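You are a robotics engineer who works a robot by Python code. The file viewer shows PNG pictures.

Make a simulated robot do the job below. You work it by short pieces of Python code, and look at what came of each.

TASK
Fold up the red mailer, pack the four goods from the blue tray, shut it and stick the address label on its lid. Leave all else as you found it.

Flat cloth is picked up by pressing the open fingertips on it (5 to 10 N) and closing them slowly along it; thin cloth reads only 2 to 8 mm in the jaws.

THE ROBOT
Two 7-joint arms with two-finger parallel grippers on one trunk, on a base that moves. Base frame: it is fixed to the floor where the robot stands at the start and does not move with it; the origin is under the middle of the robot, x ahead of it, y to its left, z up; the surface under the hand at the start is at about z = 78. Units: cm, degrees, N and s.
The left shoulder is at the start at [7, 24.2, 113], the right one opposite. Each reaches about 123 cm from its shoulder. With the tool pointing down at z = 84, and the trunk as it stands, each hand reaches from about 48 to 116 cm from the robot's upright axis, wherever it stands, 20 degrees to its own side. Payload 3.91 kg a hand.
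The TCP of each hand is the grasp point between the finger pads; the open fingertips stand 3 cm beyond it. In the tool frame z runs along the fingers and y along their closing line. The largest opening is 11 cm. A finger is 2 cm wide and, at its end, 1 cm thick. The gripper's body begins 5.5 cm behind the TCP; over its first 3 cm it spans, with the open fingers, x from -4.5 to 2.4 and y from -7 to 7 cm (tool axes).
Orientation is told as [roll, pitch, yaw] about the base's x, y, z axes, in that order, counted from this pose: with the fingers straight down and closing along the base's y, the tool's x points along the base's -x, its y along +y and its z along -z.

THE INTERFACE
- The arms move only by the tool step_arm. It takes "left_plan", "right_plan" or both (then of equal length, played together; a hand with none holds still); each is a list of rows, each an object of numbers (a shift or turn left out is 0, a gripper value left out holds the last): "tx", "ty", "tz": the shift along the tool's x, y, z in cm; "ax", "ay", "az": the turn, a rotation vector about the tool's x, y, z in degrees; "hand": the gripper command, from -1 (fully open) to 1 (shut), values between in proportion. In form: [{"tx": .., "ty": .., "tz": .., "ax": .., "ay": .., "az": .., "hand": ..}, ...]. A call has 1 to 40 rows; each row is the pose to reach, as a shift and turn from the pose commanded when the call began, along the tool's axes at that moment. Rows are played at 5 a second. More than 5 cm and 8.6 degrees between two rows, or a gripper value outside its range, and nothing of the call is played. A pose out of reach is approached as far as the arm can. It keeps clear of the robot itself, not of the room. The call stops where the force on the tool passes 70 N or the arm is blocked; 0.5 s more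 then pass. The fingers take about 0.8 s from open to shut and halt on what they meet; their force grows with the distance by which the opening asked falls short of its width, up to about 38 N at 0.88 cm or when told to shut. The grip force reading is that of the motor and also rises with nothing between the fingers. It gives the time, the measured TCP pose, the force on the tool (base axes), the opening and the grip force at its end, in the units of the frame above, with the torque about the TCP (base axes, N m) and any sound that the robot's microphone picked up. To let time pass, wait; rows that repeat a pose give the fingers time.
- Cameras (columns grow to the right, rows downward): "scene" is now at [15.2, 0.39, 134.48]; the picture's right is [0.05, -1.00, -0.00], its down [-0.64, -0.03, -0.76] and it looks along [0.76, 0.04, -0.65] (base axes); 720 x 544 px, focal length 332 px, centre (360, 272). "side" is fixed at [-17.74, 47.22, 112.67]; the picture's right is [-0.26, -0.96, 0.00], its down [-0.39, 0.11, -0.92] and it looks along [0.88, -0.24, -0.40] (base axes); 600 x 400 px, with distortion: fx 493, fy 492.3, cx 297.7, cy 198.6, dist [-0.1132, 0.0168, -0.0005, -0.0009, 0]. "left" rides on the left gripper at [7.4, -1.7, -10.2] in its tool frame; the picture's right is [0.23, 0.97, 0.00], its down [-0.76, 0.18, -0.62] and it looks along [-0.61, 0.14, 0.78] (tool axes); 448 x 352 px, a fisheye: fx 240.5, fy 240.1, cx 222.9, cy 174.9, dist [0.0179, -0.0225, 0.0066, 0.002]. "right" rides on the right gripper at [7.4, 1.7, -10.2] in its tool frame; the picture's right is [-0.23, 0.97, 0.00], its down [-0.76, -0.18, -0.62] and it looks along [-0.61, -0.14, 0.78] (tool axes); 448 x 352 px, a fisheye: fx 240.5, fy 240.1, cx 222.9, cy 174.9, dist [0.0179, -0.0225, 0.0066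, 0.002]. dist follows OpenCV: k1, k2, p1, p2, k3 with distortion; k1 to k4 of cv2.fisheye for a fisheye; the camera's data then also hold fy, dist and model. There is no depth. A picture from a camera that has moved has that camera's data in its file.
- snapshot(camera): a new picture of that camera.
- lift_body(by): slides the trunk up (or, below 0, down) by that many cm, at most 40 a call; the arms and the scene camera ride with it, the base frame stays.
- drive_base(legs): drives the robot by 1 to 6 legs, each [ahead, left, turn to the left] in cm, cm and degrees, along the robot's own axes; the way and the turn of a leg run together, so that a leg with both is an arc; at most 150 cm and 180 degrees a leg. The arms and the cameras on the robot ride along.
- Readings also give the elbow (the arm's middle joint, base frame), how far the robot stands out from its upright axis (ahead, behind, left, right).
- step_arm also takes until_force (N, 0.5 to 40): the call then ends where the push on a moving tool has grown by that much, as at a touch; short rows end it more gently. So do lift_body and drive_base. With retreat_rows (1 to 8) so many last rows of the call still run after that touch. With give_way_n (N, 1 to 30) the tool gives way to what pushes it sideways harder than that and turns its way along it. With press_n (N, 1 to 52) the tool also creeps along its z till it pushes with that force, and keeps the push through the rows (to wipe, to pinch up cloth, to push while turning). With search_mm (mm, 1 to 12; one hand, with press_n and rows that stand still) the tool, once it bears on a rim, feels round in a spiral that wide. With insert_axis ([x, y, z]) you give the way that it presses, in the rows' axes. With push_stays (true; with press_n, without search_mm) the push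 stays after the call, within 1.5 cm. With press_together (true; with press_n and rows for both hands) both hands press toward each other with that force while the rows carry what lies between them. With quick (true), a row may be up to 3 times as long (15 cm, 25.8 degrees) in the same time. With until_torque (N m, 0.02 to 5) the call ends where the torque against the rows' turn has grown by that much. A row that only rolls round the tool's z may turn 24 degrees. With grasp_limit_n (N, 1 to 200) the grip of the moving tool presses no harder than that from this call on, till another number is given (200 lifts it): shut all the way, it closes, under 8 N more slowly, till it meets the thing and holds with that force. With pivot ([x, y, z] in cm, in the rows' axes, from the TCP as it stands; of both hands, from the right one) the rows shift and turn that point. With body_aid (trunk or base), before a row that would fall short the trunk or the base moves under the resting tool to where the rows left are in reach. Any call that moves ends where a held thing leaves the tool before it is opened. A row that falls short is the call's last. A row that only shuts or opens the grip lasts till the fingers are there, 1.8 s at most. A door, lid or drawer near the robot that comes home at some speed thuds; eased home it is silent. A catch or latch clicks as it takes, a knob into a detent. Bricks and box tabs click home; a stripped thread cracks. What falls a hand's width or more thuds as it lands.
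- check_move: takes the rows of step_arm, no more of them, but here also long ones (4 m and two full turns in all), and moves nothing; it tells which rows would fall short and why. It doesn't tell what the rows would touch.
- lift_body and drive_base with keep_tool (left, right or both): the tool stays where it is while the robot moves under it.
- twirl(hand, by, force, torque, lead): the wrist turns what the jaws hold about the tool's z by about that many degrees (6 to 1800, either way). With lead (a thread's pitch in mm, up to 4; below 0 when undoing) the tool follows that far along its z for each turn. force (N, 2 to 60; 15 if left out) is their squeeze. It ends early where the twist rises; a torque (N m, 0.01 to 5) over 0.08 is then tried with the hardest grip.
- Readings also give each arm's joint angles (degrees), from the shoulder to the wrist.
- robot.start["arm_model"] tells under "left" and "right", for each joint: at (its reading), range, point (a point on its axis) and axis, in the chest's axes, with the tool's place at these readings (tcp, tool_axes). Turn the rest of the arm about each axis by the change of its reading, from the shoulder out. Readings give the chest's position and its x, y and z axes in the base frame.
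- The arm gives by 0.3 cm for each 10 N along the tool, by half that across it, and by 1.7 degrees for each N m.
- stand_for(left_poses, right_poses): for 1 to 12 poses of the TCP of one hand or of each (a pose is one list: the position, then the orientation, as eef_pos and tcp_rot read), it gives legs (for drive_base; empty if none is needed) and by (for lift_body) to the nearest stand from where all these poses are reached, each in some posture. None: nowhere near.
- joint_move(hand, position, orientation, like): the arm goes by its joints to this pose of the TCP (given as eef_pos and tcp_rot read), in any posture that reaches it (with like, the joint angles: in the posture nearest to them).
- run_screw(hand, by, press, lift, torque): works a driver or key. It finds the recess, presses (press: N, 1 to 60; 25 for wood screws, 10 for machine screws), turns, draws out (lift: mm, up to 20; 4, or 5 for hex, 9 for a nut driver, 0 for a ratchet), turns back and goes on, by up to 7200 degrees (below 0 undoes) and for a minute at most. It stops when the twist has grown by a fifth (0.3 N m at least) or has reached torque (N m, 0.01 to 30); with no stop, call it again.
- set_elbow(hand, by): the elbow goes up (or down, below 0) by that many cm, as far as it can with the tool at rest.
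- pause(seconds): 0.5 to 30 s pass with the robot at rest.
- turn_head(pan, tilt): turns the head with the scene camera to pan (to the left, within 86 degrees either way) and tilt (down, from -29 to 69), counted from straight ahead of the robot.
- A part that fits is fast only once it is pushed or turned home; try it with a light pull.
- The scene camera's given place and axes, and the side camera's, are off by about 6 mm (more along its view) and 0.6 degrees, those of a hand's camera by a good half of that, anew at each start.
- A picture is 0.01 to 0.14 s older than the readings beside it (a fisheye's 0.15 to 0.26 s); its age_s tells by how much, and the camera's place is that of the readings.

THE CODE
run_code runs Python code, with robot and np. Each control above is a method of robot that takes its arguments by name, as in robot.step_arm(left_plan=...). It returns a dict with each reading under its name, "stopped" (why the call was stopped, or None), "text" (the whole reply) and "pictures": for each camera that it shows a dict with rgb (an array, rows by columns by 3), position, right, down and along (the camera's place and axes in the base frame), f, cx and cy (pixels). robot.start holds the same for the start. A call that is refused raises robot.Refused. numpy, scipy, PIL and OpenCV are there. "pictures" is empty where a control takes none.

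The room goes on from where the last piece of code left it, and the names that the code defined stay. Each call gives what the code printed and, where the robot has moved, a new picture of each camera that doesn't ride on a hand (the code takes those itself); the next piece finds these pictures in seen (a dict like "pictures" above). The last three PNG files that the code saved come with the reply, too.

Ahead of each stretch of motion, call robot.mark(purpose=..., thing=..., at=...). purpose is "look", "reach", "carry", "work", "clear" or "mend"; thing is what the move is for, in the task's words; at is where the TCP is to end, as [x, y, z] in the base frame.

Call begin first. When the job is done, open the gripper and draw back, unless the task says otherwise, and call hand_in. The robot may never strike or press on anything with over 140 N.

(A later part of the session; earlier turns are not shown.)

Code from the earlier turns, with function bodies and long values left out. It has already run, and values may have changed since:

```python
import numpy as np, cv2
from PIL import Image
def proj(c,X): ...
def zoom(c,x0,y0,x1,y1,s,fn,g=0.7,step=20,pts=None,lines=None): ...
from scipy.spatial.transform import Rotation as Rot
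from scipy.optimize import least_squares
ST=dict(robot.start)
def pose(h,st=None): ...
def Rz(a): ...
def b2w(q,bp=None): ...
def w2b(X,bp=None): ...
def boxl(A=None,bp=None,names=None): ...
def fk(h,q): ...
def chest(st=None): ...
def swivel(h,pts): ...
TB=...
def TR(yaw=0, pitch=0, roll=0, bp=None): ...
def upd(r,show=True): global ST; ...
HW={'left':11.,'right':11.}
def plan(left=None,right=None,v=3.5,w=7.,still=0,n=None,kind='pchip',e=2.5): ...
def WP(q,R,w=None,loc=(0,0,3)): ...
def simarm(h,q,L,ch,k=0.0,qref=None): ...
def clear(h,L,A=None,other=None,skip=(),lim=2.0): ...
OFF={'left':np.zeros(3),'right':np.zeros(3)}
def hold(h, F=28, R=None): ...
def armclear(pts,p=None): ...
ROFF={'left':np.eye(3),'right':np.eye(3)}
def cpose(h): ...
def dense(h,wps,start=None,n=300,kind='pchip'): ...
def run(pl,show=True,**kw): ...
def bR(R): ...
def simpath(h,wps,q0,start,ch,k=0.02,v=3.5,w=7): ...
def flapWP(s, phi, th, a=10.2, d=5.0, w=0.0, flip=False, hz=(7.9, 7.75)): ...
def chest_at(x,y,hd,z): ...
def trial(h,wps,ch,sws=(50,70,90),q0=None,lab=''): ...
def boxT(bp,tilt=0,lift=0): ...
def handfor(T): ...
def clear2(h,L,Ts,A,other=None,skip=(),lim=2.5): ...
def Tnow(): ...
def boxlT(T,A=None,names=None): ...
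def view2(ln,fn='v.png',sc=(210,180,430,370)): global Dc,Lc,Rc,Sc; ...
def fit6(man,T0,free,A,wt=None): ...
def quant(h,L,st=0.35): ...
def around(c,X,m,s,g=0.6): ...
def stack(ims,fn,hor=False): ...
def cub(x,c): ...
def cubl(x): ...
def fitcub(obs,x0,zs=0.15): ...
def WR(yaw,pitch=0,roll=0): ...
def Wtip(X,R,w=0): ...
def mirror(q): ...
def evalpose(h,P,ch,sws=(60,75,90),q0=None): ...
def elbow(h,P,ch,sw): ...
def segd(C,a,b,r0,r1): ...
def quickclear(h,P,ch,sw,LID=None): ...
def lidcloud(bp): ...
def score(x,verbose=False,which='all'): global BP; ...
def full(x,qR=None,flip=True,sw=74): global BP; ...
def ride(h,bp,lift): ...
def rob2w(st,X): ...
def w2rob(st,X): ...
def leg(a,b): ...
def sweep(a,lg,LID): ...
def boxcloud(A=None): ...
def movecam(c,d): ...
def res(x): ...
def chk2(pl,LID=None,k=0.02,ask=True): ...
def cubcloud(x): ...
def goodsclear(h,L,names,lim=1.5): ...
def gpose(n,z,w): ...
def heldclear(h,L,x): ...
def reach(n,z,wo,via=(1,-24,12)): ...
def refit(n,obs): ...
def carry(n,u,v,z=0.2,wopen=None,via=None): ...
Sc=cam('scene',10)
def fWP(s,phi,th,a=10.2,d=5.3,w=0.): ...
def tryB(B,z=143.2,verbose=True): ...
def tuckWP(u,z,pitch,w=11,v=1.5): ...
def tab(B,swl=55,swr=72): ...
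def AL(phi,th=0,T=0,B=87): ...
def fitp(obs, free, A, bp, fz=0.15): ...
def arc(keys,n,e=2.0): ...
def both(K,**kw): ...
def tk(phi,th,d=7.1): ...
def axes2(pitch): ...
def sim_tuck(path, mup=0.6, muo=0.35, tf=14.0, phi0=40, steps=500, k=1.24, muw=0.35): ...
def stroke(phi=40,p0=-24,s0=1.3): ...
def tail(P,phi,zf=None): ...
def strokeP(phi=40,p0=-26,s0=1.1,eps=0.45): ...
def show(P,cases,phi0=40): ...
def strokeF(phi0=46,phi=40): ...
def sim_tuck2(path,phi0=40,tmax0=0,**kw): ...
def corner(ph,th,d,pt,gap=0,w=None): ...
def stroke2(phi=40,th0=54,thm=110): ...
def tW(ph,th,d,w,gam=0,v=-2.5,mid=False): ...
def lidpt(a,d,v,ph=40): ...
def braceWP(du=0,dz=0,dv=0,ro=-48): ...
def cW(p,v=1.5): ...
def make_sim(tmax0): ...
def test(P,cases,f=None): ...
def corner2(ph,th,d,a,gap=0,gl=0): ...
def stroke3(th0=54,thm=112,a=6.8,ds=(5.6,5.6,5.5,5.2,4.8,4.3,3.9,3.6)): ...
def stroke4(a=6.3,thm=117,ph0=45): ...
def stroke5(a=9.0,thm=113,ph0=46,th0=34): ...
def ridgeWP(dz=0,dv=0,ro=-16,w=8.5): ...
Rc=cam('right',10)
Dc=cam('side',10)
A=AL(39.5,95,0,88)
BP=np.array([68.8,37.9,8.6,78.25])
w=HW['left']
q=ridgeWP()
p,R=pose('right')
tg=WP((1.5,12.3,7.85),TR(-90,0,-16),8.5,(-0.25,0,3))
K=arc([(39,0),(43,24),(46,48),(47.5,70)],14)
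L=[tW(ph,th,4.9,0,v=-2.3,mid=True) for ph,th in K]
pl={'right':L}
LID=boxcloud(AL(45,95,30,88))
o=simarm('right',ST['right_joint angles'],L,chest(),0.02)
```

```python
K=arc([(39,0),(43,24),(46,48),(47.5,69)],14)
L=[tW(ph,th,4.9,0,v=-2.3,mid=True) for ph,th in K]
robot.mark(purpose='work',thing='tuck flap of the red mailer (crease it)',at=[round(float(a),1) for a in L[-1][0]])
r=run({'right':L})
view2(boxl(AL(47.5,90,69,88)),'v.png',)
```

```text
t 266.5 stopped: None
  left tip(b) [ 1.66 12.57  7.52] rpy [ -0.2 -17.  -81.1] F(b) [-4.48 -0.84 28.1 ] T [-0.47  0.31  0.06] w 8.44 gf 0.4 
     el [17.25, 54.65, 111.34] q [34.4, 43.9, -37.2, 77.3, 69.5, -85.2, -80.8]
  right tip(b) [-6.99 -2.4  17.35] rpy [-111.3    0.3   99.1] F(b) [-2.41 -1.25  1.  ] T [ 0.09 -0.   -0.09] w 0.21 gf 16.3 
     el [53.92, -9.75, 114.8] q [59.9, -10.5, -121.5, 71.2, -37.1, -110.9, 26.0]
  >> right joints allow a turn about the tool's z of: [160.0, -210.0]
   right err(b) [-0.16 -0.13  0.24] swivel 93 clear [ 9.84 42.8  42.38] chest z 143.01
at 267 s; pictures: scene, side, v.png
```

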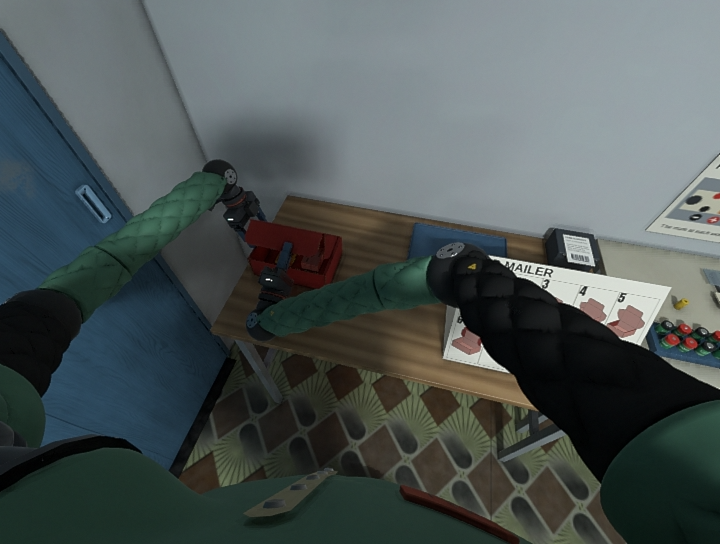

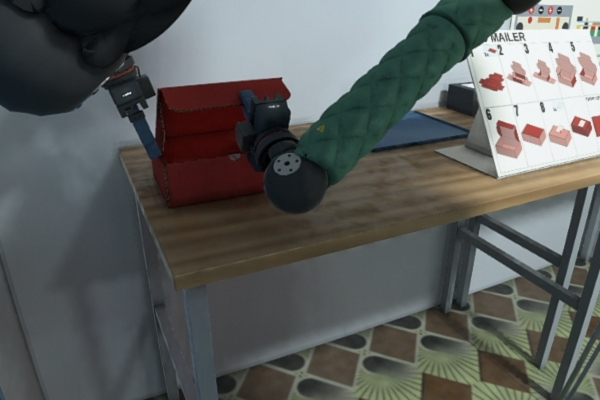

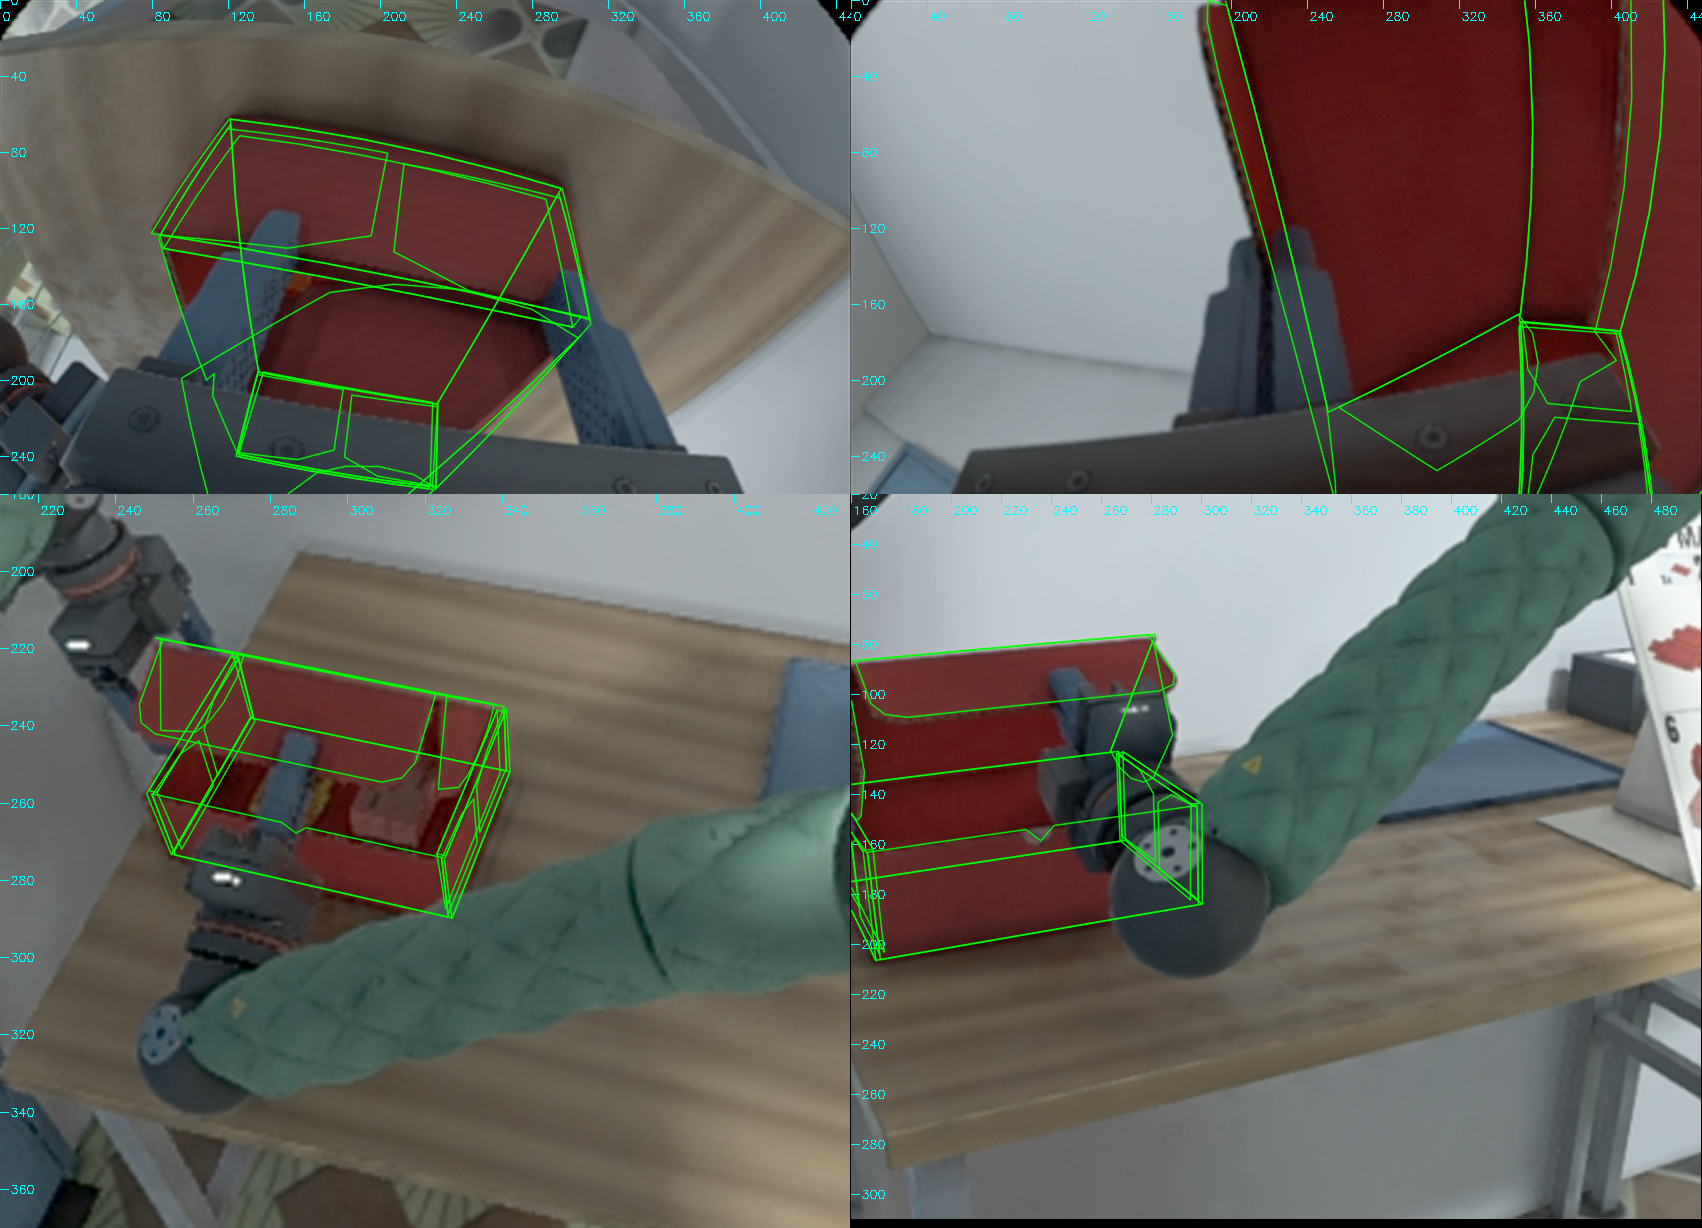

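```python
S5_=stroke5(a=9,thm=113,ph0=46,th0=34);print(S5_)
print(tk(47,30),tk(47,30,0),tk(46,34),tk(44,28))
W=[tW(47.5,60,5.2,1.0,v=-2.3,mid=True),tW(47,46,6.5,2.0,v=-2.0,mid=True),tW(47,33,8.3,3.0,v=-1.2,mid=True),
   cW((-11.0,22.0,62,4.6),v=-0.2),cW((-9.9,23.0,44,6.5),v=0.8),cW(S5_[0],v=1.5)]
for x in W:
    print(w2b(x[0]+x[1]@[0,x[2]/2,3]).round(1),w2b(x[0]+x[1]@[0,-x[2]/2,3]).round(1),x[2])
pl=plan(right=W);pl['right']=quant('right',pl['right'])
chk2(pl,boxcloud(AL(47,90,30,88)))
for x in pl['right']:
    print(w2b(x[0]+x[1]@[0,x[2]/2+1,3]).round(1),w2b(x[0]+x[1]@[0,x[2]/2,3]).round(1),w2b(x[0]+x[1]@[0,-x[2]/2,3]).round(1),round(x[2],1))
```

```text
[[-8.61 20.96 -8.64  9.71]
 [-9.05 18.27 -2.11 10.48]
 [-8.77 16.4   0.21 10.1 ]
 [-8.1  14.72  2.16  9.19]
 [-7.16 13.39  3.25  8.11]
 [-6.37 12.39  4.88  7.3 ]
 [-5.67 11.75  7.57  6.33]
 [-6.06 10.34 11.95  6.25]
 [-6.28  9.05 16.16  6.2 ]]
[-9.16 20.9 ] [-2.37 18.83] [-9.51 20.12] [-9.77 20.22]
[-7.2 -2.3 17.3] [-7.5 -2.3 18.3] 1.0
[-8.9 -2.  17.9] [-8.9 -2.  19.9] 2.0
[-10.8  -1.2  19.4] [-10.1  -1.2  22.3] 3.0
[-11.   -0.2  22. ] [-8.8 -0.2 26.1] 4.6
[-9.9  0.8 23. ] [-5.2  0.8 27.5] 6.5
[-8.6  1.5 21. ] [ 1.   1.5 19.5] 9.711822833305966
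{'right': 20} every row is in reach
   right arm card/leftwall/backwall/box [ 8.2 39.5 26.8 13.5] q [  51.  -14.  -55.   61.   43. -106.  -25.] sw 35.0
[-6.7 -2.4 16.5] [-7.  -2.4 17.4] [-7.  -2.4 17.4] 0
[-6.8 -2.4 16.3] [-7.1 -2.3 17.3] [-7.2 -2.3 17.9] 0.7
[-7.4 -2.2 16.4] [-7.5 -2.2 17.4] [-7.7 -2.2 18.7] 1.3
[-8.4 -2.1 16.7] [-8.4 -2.1 17.7] [-8.5 -2.1 19.5] 1.8
[-9.5 -1.8 17.2] [-9.5 -1.8 18.2] [-9.3 -1.8 20.5] 2.3
[-10.8  -1.4  18. ] [-10.6  -1.4  19. ] [-10.   -1.4  21.7] 2.8
[-11.2  -0.9  19.2] [-10.9  -0.9  20.2] [-9.8 -0.9 23.4] 3.4
[-11.4  -0.4  20.7] [-11.   -0.4  21.6] [-9.2 -0.4 25.5] 4.3
[-11.4   0.1  21.5] [-10.9   0.1  22.3] [-8.3  0.1 26.6] 5.0
[-11.    0.5  22.1] [-10.4   0.5  22.8] [-6.8  0.5 27.4] 5.8
[-10.6   0.8  22.3] [-9.9  0.8 23. ] [-5.3  0.8 27.5] 6.5
[-10.5   1.   22.3] [-9.7  1.  22.9] [-4.2  1.  27.2] 7.0
[-10.4   1.1  22.3] [-9.5  1.1 22.8] [-3.1  1.1 26.7] 7.5
[-10.3   1.3  22.3] [-9.4  1.3 22.7] [-2.1  1.3 26. ] 8.0
[-10.2   1.4  22.3] [-9.3  1.4 22.6] [-1.2  1.4 25.1] 8.5
[-10.1   1.5  22.2] [-9.1  1.5 22.4] [-0.4  1.5 24. ] 8.9
[-10.    1.6  22. ] [-9.   1.6 22.1] [ 0.2  1.6 22.7] 9.2
[-9.6  1.6 21.6] [-8.6  1.6 21.6] [ 0.6  1.6 21. ] 9.2
[-9.7  1.5 21.3] [-8.7  1.5 21.1] [ 1.   1.5 19.9] 9.7
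[-9.6  1.5 21.1] [-8.6  1.5 21. ] [ 1.   1.5 19.5] 9.7
at 267 s; pictures: scene, side
```

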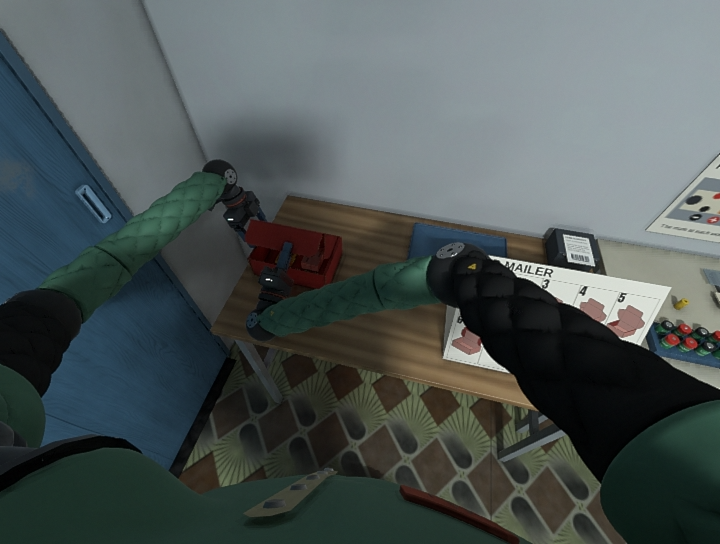

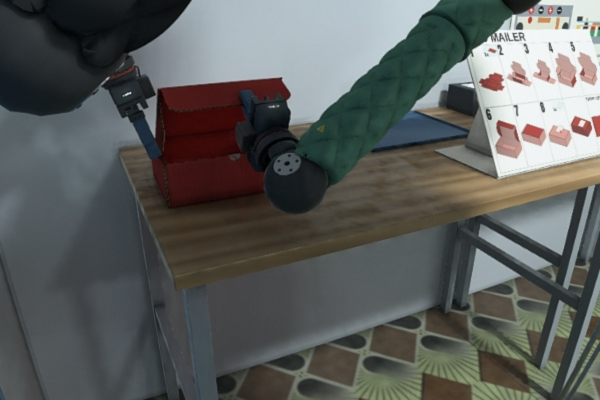

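```python
def elbowscan(h,L,idx):
    cp,cR=chest();o=simarm(h,ST[h+'_joint angles'],L,chest(),0.02)
    for i in idx:
        P=o[i][1];S_,E_,W_=P[1],P[3],P[5];ax=(W_-S_)/np.linalg.norm(W_-S_);s0=swivel(h,fk(h,o[i][0])[2]);row=[]
        for d in range(-90,91,15):
            Rr=Rot.from_rotvec(np.radians(d)*ax).as_matrix();Q=P.copy();Q[3]=S_+Rr@(E_-S_)
            row.append((int(swivel(h,(Q-cp)@cR)),round(armclear(Q,L[i][0])[0],1)))
        print(i,round(s0),sorted(row))
elbowscan('right',pl['right'],[0,3,5,7,9,12,15,19])
```

```text
0 91 [(-178, np.float64(39.5)), (1, np.float64(26.6)), (16, np.float64(21.2)), (31, np.float64(16.8)), (46, np.float64(13.1)), (61, np.float64(10.6)), (76, np.float64(9.2)), (91, np.float64(9.6)), (106, np.float64(12.9)), (121, np.float64(18.5)), (136, np.float64(25.1)), (151, np.float64(31.8)), (166, np.float64(37.9))]
3 80 [(-10, np.float64(32.8)), (4, np.float64(25.9)), (19, np.float64(19.9)), (34, np.float64(15.1)), (49, np.float64(11.4)), (64, np.float64(9.1)), (79, np.float64(8.4)), (94, np.float64(10.9)), (109, np.float64(16.8)), (124, np.float64(24.2)), (139, np.float64(31.9)), (154, np.float64(38.5)), (169, np.float64(40.3))]
5 71 [(-18, np.float64(37.9)), (-3, np.float64(30.0)), (11, np.float64(22.8)), (26, np.float64(17.0)), (41, np.float64(12.6)), (56, np.float64(9.6)), (71, np.float64(8.2)), (86, np.float64(10.0)), (101, np.float64(16.0)), (116, np.float64(23.9)), (131, np.float64(32.2)), (146, np.float64(39.5)), (161, np.float64(41.7))]
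7 64 [(-25, np.float64(41.8)), (-10, np.float64(33.3)), (4, np.float64(25.3)), (19, np.float64(18.6)), (34, np.float64(13.4)), (49, np.float64(9.9)), (64, np.float64(8.2)), (79, np.float64(9.7)), (94, np.float64(15.9)), (109, np.float64(24.0)), (124, np.float64(32.6)), (139, np.float64(40.1)), (154, np.float64(43.0))]
9 58 [(-32, np.float64(43.6)), (-17, np.float64(36.0)), (-2, np.float64(27.7)), (12, np.float64(20.3)), (27, np.float64(14.5)), (42, np.float64(10.5)), (57, np.float64(8.4)), (72, np.float64(9.4)), (87, np.float64(15.2)), (102, np.float64(23.2)), (117, np.float64(31.7)), (132, np.float64(39.6)), (147, np.float64(43.6))]
12 49 [(-40, np.float64(43.7)), (-25, np.float64(38.8)), (-10, np.float64(30.5)), (4, np.float64(22.9)), (19, np.float64(16.5)), (34, np.float64(11.7)), (49, np.float64(8.9)), (64, np.float64(8.9)), (79, np.float64(13.5)), (94, np.float64(20.6)), (109, np.float64(28.6)), (124, np.float64(36.5)), (139, np.float64(42.0))]
15 41 [(-48, np.float64(43.7)), (-33, np.float64(39.3)), (-18, np.float64(32.0)), (-3, np.float64(24.9)), (11, np.float64(18.5)), (26, np.float64(13.5)), (41, np.float64(10.1)), (56, np.float64(9.0)), (71, np.float64(12.0)), (86, np.float64(17.7)), (101, np.float64(24.6)), (116, np.float64(31.7)), (131, np.float64(38.1))]
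19 35 [(-54, np.float64(40.8)), (-39, np.float64(37.2)), (-24, np.float64(31.4)), (-9, np.float64(25.5)), (5, np.float64(20.0)), (20, np.float64(15.4)), (35, np.float64(11.9)), (50, np.float64(10.2)), (65, np.float64(11.3)), (80, np.float64(15.1)), (95, np.float64(20.2)), (110, np.float64(25.9)), (125, np.float64(31.7))]
at 267 s; pictures: none, as the robot has not moved
```

```python
W[-1]=cW((-8.7,22.2,-6,9.7),v=1.5)
pl=plan(right=W);pl['right']=quant('right',pl['right'])
robot.mark(purpose='reach',thing='tuck flap and lid of the red mailer',at=[round(float(a),1) for a in pl['right'][-1][0]])
r=run(pl)
view2(boxl(AL(47,90,30,88)),'v.png',)
```

```text
t 271.0 stopped: None
  left tip(b) [ 1.69 12.59  7.52] rpy [ -0.1 -17.1 -81.1] F(b) [-5.72 -1.06 27.6 ] T [-0.51  0.33 -0.12] w 8.44 gf 0.4 
     el [17.1, 54.87, 111.2] q [34.3, 44.1, -37.1, 77.7, 69.6, -85.3, -80.7]
  right tip(b) [-3.51  1.49 21.59] rpy [ 6.1  0.1 98.5] F(b) [-1.03 -0.15  0.  ] T [-0.01  0.    0.01] w 9.66 gf 0.1 
     el [54.22, -9.4, 115.23] q [56.9, -10.5, -64.3, 65.5, 52.0, -102.8, -18.9]
  >> right joints allow a turn about the tool's z of: [110.0, -160.0]
   right err(b) [ 0.37 -0.01 -0.11] swivel 47 clear [ 9.69 39.77 27.97] chest z 142.71
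at 271 s; pictures: scene, side, v.png
```

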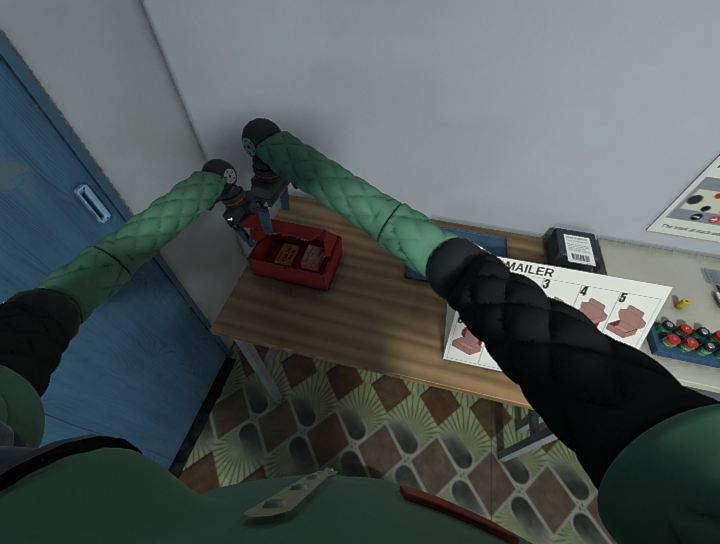

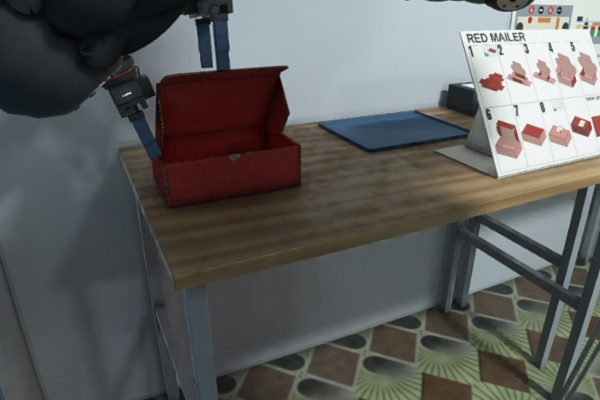

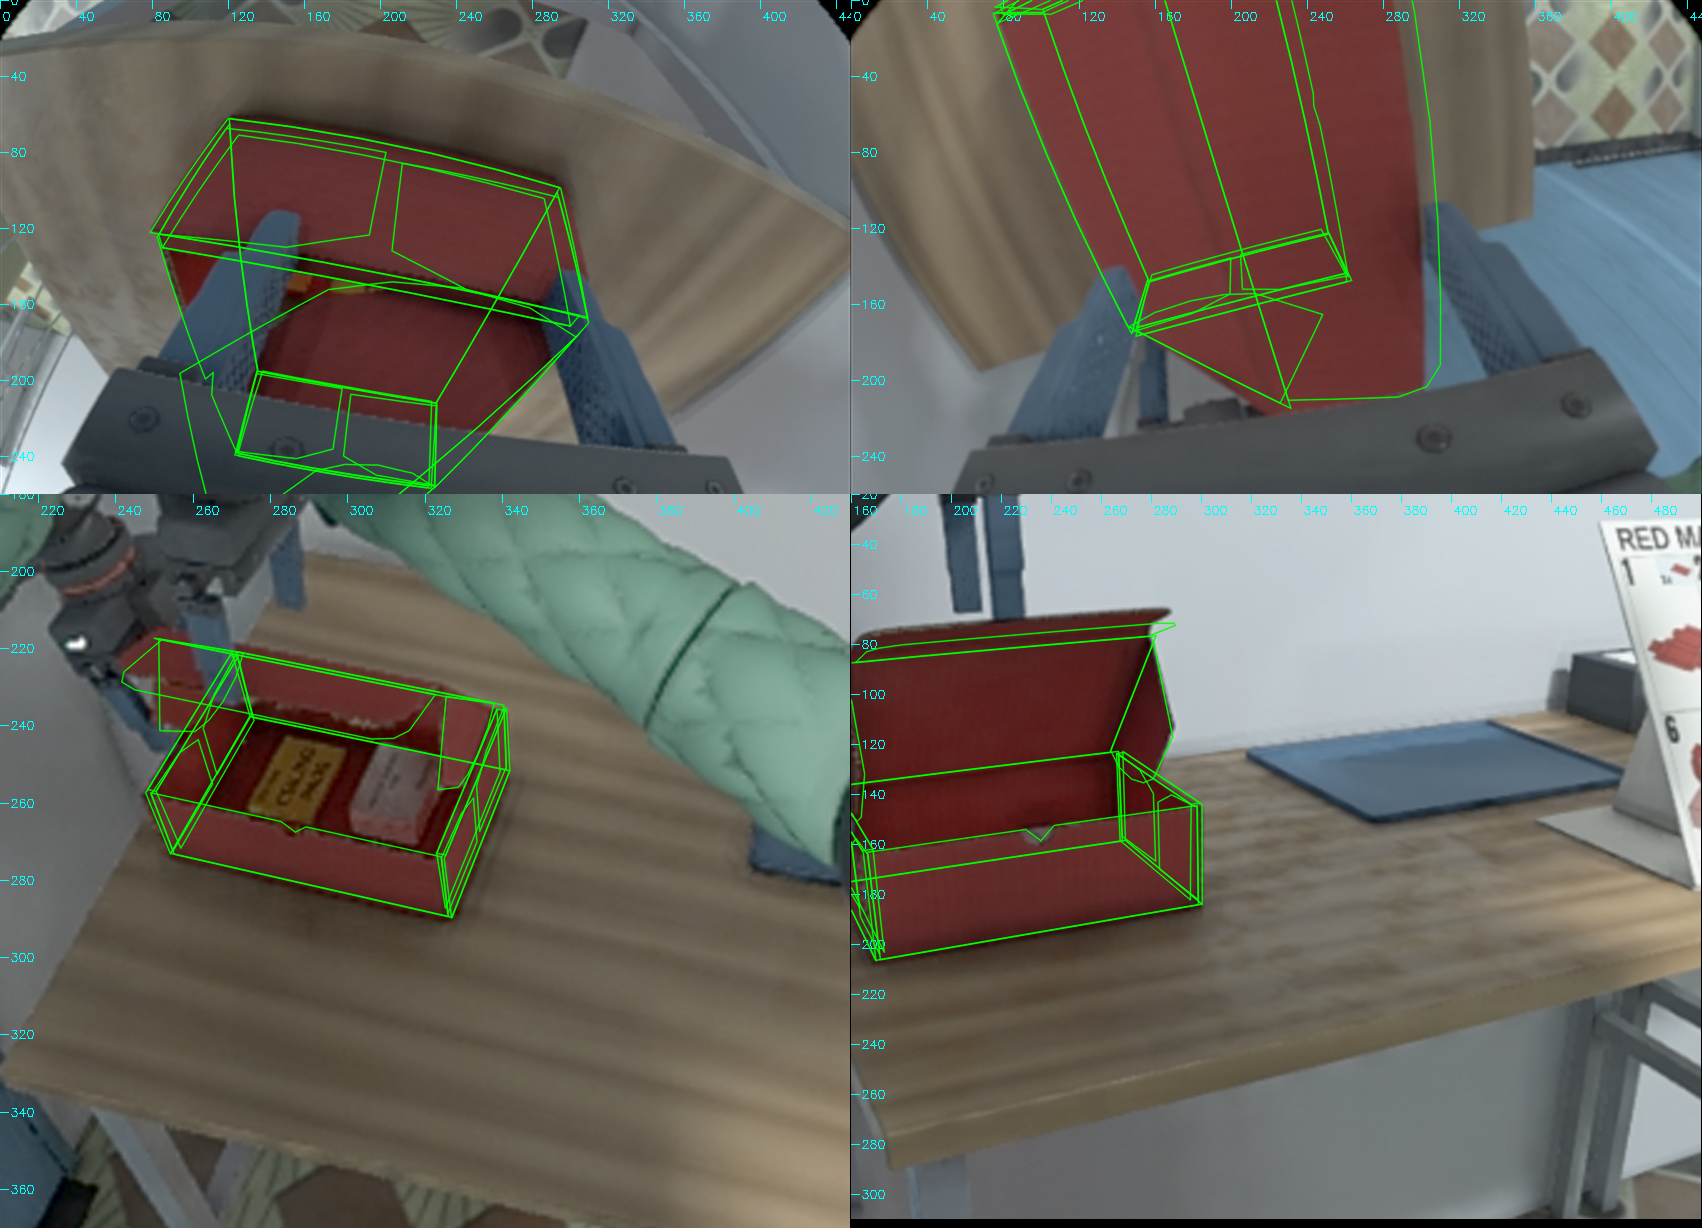

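```python
for ph,th in[(49,28)]:
    ln=boxl(AL(ph,90,th,88),names=['lid','T','dr','F'])
    a=zoom(Rc,100,0,380,240,3,None,0.6,lines=ln);b=zoom(Dc,150,40,320,200,4.5,None,0.6,lines=ln)
    c=zoom(Sc,230,195,350,295,6,None,0.6,lines=ln)
    Image.fromarray(np.hstack([a,b])).save('v.png');Image.fromarray(c).save('v2.png')
    print(tk(ph,th),tk(ph,th,0))
p,R=pose('right');w=9.66
print([w2b(p+R@[0,y,3]).round(2) for y in(w/2+1,w/2,-w/2,-w/2-1)])
```

```text
[-8.6  21.73] [-1.97 19.18]
[array([-9.31,  1.5 , 22.21]), array([-8.31,  1.5 , 22.1 ]), array([ 1.29,  1.48, 21.07]), array([ 2.29,  1.48, 20.97])]
at 271 s; pictures: v.png, v2.png
```

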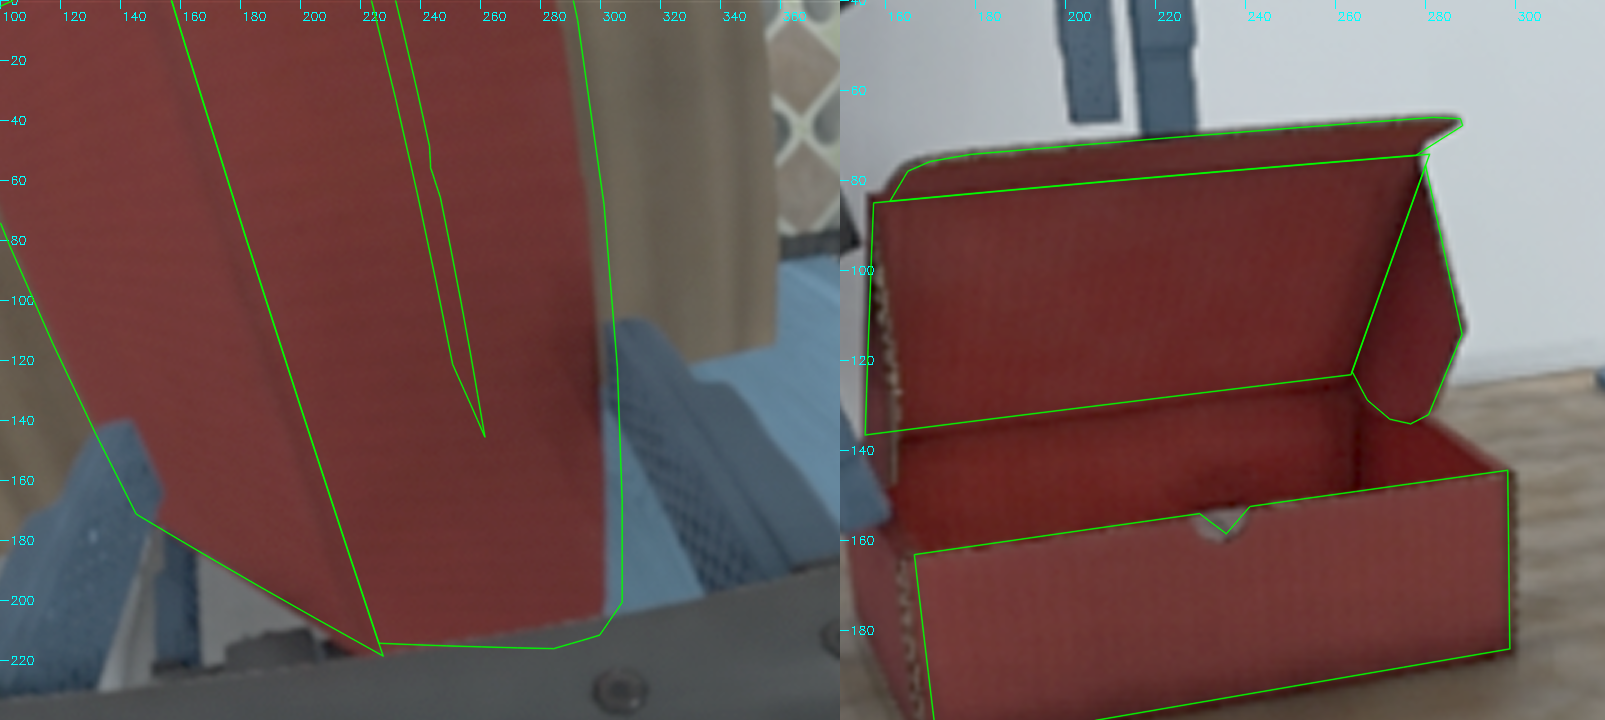

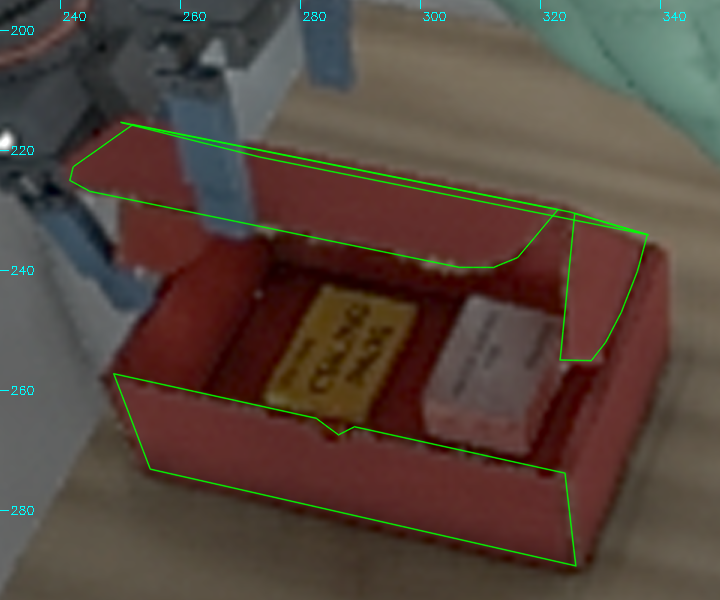

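```python
im=Rc['rgb'].astype(float)
g=np.clip((im[...,0]-np.percentile(im[20:200,120:280,0],1)+6)*9,0,255).astype(np.uint8)
a=zoom(np.dstack([g]*3),40,0,340,240,3,None,1.0);b=zoom(Rc,40,0,340,240,3,None,0.6)
Image.fromarray(np.hstack([a,b])).save('v.png')
```

```text
at 271 s; pictures: v.png
```

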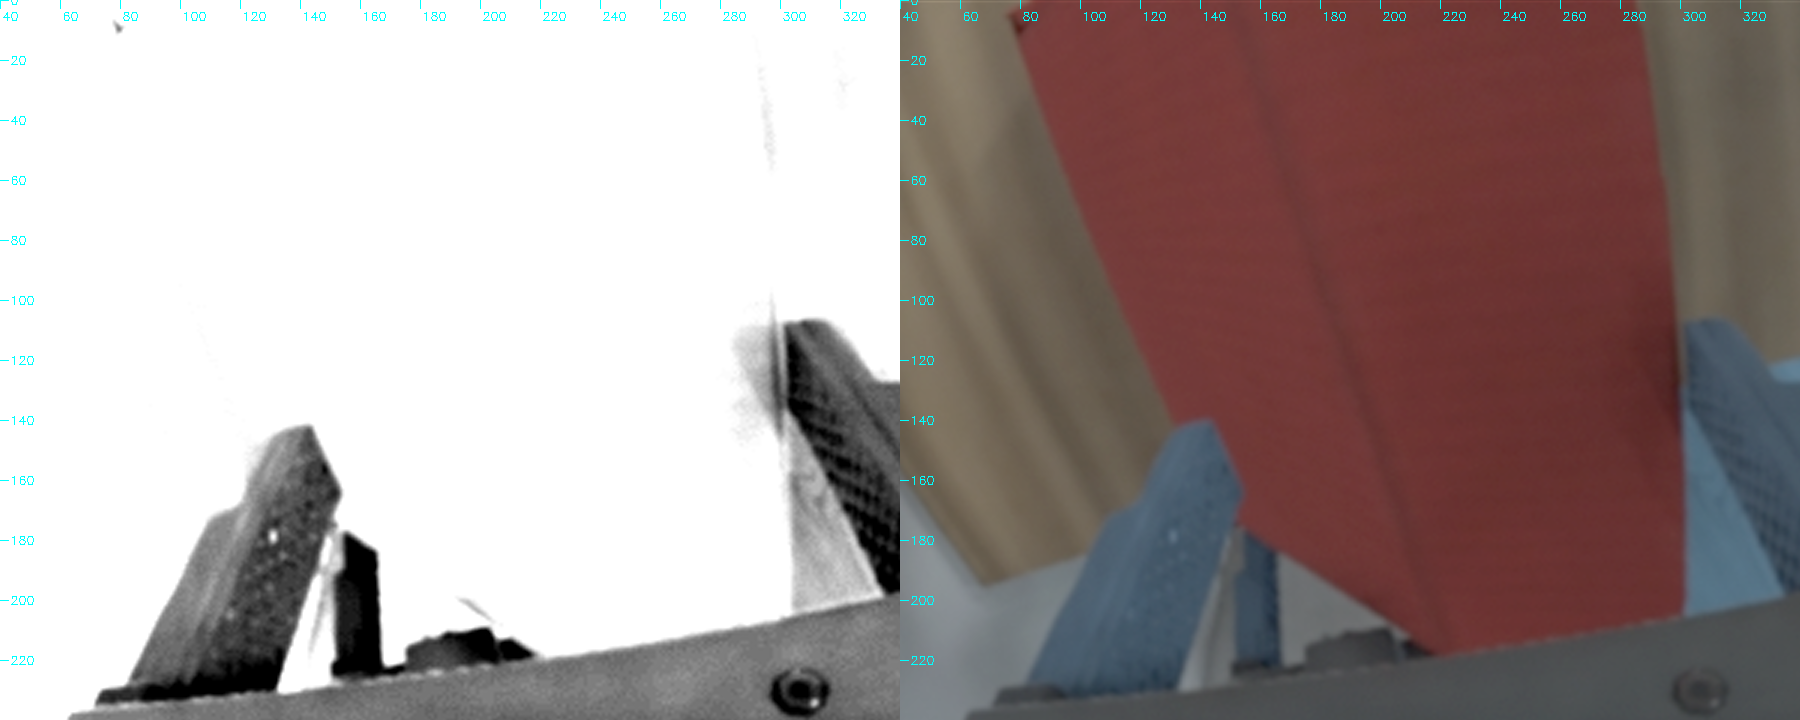

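```python
def lfit(obs,x0):
    def res(x):
        out=[]
        for c,pxs in obs:
            vs=np.linspace(-13,13,400);Q=proj(c,b2w(np.c_[np.full(400,x[0]),vs,np.full(400,x[1])]))
            for px in pxs:
                i=np.argmin(np.linalg.norm(Q-px,axis=1));i=min(max(i,1),398);t=Q[i+1]-Q[i-1];t/=np.linalg.norm(t);d=np.array(px)-Q[i];out.append(d[0]*t[1]-d[1]*t[0])
        return np.r_[out,(x-x0)/3]
    s=least_squares(res,x0);print(s.x.round(2),s.fun[:-2].round(1));return s.x
Cc=lfit([(Rc,[(153,5),(174,80),(195,150),(219,210)]),(Dc,[(160,83.5),(278,73.5)])],np.array([-2,19.2]))
Tt=lfit([(Rc,[(287,10),(294,60),(299,120),(302,190)]),(Dc,[(180,74),(240,69),(282,65.5)])],np.array([-8.6,21.7]))
Hh=lfit([(Rc,[(80,12),(100,65),(130,138)]),(Dc,[(165,136.5),(260,125)])],np.array([8.1,7.6]))
print(np.linalg.norm(Cc-Hh),np.linalg.norm(Tt-Cc),np.degrees(np.arctan2(*( (Cc-Hh)*[-1,1])[::-1])),np.degrees(np.arctan2(*((Tt-Cc)*[-1,1])[::-1])))
```

```text
[-1.46 19.43] [ 2.8 -0.3 -2.9 -0.2 -0.1  0.1]
[-8.16 21.85] [ 0.9  0.2 -0.8 -0.7  0.1  0.1 -0.2]
[7.9  7.57] [ 0.4  0.7 -1.3 -0.2  0.2]
15.110677548670251 7.1299886427132275 51.7647276693961 19.835410074314403
at 271 s; pictures: none, as the robot has not moved
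```

```python
def stroke6(a=9.0,thm=113):
    K=[(50.5,30.5,6.3,a+4.5,0.55,3.6),(48.5,44,6.3,a+3.2,0,2.8),(46,60,6.0,a+2,0,1.8),(43,75,5.6,a+1.2,0,0.9),(39.5,90,5.1,a+0.5,0,0.2),(36,102,4.7,a,0,0),(33,thm,4.3,a,0,-0.05),(26,thm,4.0,a,0,-0.05),(20,thm,3.8,a,0,-0.05)]
    P=np.array([corner2(*k) for k in K]);P[:,3]=np.minimum(P[:,3],11);return P
S6=stroke6();print(S6)
st69=make_sim(69)
cases=[dict(tf=7,phi0=50.5,W=30),dict(tf=14,phi0=50.5,W=30),dict(tf=4,phi0=50.5,W=30,mup=0.8,muo=0.6),dict(tf=7,phi0=50.5,W=30,d=(-0.3,0)),dict(tf=7,phi0=50.5,W=30,d=(0.3,0)),dict(tf=7,phi0=50.5,W=30,d=(0,0.3)),dict(tf=7,phi0=50.5,W=30,d=(0,-0.3))]
test(S6,cases,st69)
for ph,th in[(33,113),(30,113),(26,113),(20,113),(20,105),(10,100)]: print(ph,th,tk(ph,th),tk(ph,th,0))
```

```text
[[ -7.29  22.39 -11.6    9.9 ]
 [ -8.34  19.74  -5.67  10.62]
 [ -8.42  17.34  -2.61  10.29]
 [ -7.95  15.23   0.59   9.31]
 [ -7.1   13.52   2.75   8.11]
 [ -6.37  12.39   4.88   7.3 ]
 [ -5.67  11.75   7.57   6.33]
 [ -6.06  10.34  11.95   6.25]
 [ -6.28   9.05  16.16   6.2 ]]
{'tf': 7, 'phi0': 50.5, 'W': 30} (0, 0) phi [49 47 46 41 36 34 27 21] th [ 45  62  78  90  99 109 109 108] slide [0.  0.  0.1 0.1 0.1 0.1 0.1 0.1] F [5.3 6.7] end [-6.6  6.1]
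{'tf': 14, 'phi0': 50.5, 'W': 30} (0, 0) phi [49 48 46 41 37 34 27 21] th [ 46  63  79  90 100 110 109 108] slide [-0.   0.   0.   0.1  0.1  0.1  0.1  0.1] F [5.3 7.5] end [-6.6  6.1]
{'tf': 4, 'phi0': 50.5, 'W': 30, 'mup': 0.8, 'muo': 0.6} (0, 0) phi [50 48 47 41 36 33 27 21] th [ 48  64  79  89  98 108 108 107] slide [0.1 0.1 0.1 0.2 0.2 0.2 0.2 0.2] F [6.5 7.8] end [-6.8  6.1]
{'tf': 7, 'phi0': 50.5, 'W': 30} (-0.3, 0) phi [49 47 46 40 35 32 26 20] th [ 45  62  77  86  96 106 105 104] slide [0.  0.  0.1 0.1 0.1 0.1 0.1 0.1] F [5.1 6.3] end [-7.1  5.9]
{'tf': 7, 'phi0': 50.5, 'W': 30} (0.3, 0) phi [49 47 46 42 38 35 28 22] th [ 45  63  80  93 103 113 113 112] slide [0.  0.  0.1 0.1 0.1 0.1 0.1 0.1] F [5.9 7.1] end [-6.2  6.2]
{'tf': 7, 'phi0': 50.5, 'W': 30} (0, 0.3) phi [50 49 47 42 38 35 28 22] th [ 45  62  78  88  97 107 107 106] slide [0.1 0.1 0.2 0.2 0.2 0.2 0.2 0.3] F [6.3 6.5] end [-6.9  6.4]
{'tf': 7, 'phi0': 50.5, 'W': 30} (0, -0.3) phi [48 47 45 40 35 32 25 19] th [ 46  63  79  90 100 111 110 109] slide [0.  0.  0.1 0.1 0.1 0.1 0.1 0.1] F [5.2 6.8] end [-6.5  5.6]
33 113 [-6.01  8.97] [-4.77 15.96]
30 113 [-6.06  8.23] [-5.19 15.27]
26 113 [-6.07  7.24] [-5.7  14.33]
20 113 [-5.95  5.76] [-6.32 12.85]
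20 105 [-6.94  5.78] [-6.32 12.85]
10 100 [-7.02  3.17] [-7.02 10.27]
at 271 s; pictures: none, as the robot has not moved
```

```python
W=[cW(p) for p in S6[:7]]
pl=plan(right=W,v=1.1,w=4);pl['right']=quant('right',pl['right'])
chk2(pl,boxcloud(AL(40,90,90,88)))
for x in pl['right']: print(w2b(x[0]+x[1]@[0,x[2]/2,3]).round(2),w2b(x[0]+x[1]@[0,-x[2]/2,3]).round(2),round(x[2],2))
clear('right',pl['right'],AL(33,90,110,88),skip=('T','lid'),lim=4)
```

```text
{'right': 13} every row is in reach
   right arm card/leftwall/backwall/box [ 9.7 39.7 24.6 12.2] q [ 51. -10. -69.  64.  37. -92. -20.] sw 47.0
[-8.19  1.5  22.17] [ 1.44  1.48 21.01] 9.7
[-7.74  1.5  22.35] [ 1.84  1.49 20.8 ] 9.7
[-7.48  1.5  22.02] [ 2.42  1.5  20.13] 10.08
[-8.03  1.5  20.81] [ 2.34  1.5  19.38] 10.46
[-8.29  1.5  19.58] [ 2.13  1.5  18.59] 10.46
[-8.43  1.5  18.4 ] [ 2.01  1.5  17.69] 10.46
[-8.51  1.5  17.21] [ 1.94  1.5  16.77] 10.46
[-8.19  1.5  15.98] [ 1.55  1.5  15.89] 9.74
[-7.78  1.5  14.79] [ 1.26  1.5  14.97] 9.04
[-7.17  1.5  13.65] [ 1.01  1.5  14.01] 8.19
[-6.46  1.5  12.5 ] [ 0.93  1.5  13.1 ] 7.41
[-5.72  1.5  11.87] [ 0.57  1.5  12.62] 6.33
[-5.67  1.5  11.75] [ 0.61  1.5  12.59] 6.33
right 13 near: {}
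at 271 s; pictures: scene, side
```

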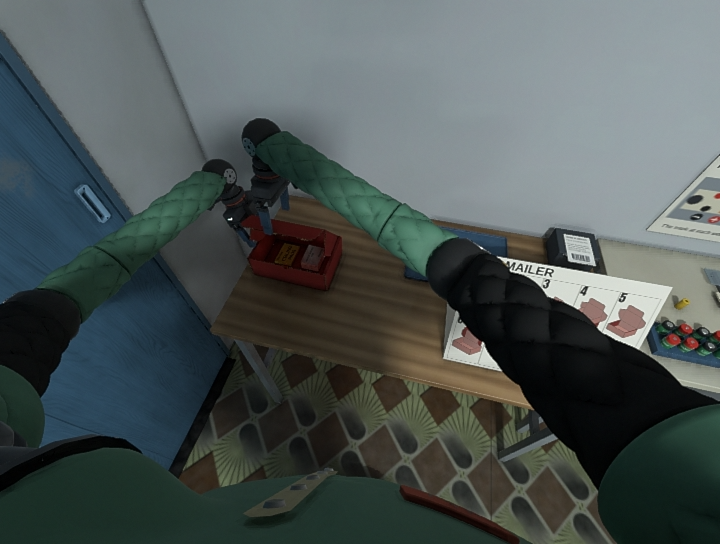

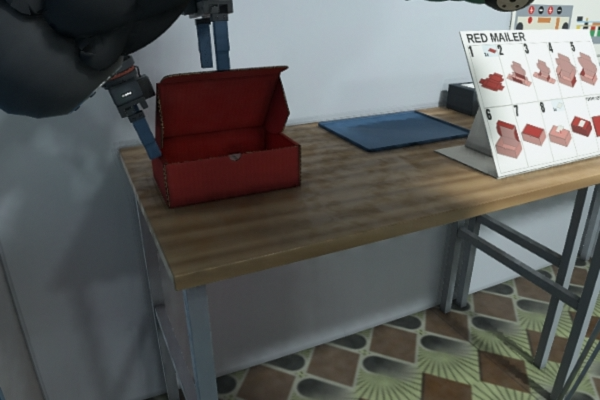

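```python
pl=plan(right=W,v=0.95,w=4);pl['right']=quant('right',pl['right'])
robot.mark(purpose='work',thing='tuck flap and lid of the red mailer (fold in and shut)',at=[round(float(a),1) for a in pl['right'][-1][0]])
r=run(pl,until_force=20)
p,R=pose('right');w=ST['right_gripper_width']
print([w2b(p+R@[0,y,3]).round(2) for y in(w/2,-w/2)])
view2(boxl(AL(34,90,109,88)),'v.png',)
```

```text
t 276.1 stopped: None
  left tip(b) [ 1.7  12.59  7.52] rpy [ -0.1 -17.  -81.1] F(b) [-4.42 -0.44 28.3 ] T [-0.45  0.3  -0.01] w 8.44 gf 0.7 
     el [17.34, 54.63, 111.37] q [34.3, 44.0, -37.2, 77.3, 69.5, -85.2, -80.8]
  right tip(b) [-2.61  1.59 12.24] rpy [-7.9  0.3 98.6] F(b) [-0.95 -1.58  4.3 ] T [-0.   -0.01 -0.01] w 6.38 gf 3.3 
     el [53.67, -11.26, 113.72] q [55.2, -8.4, -75.1, 65.8, 42.6, -89.7, -15.3]
  >> right joints allow a turn about the tool's z of: [120.0, -160.0]
   right err(b) [-0.1   0.11  0.07] swivel 55 clear [ 9.11 39.59 29.65] chest z 143.0
[array([-5.77,  1.59, 11.8 ]), array([ 0.55,  1.6 , 12.68])]
at 276 s; pictures: scene, side, v.png
```

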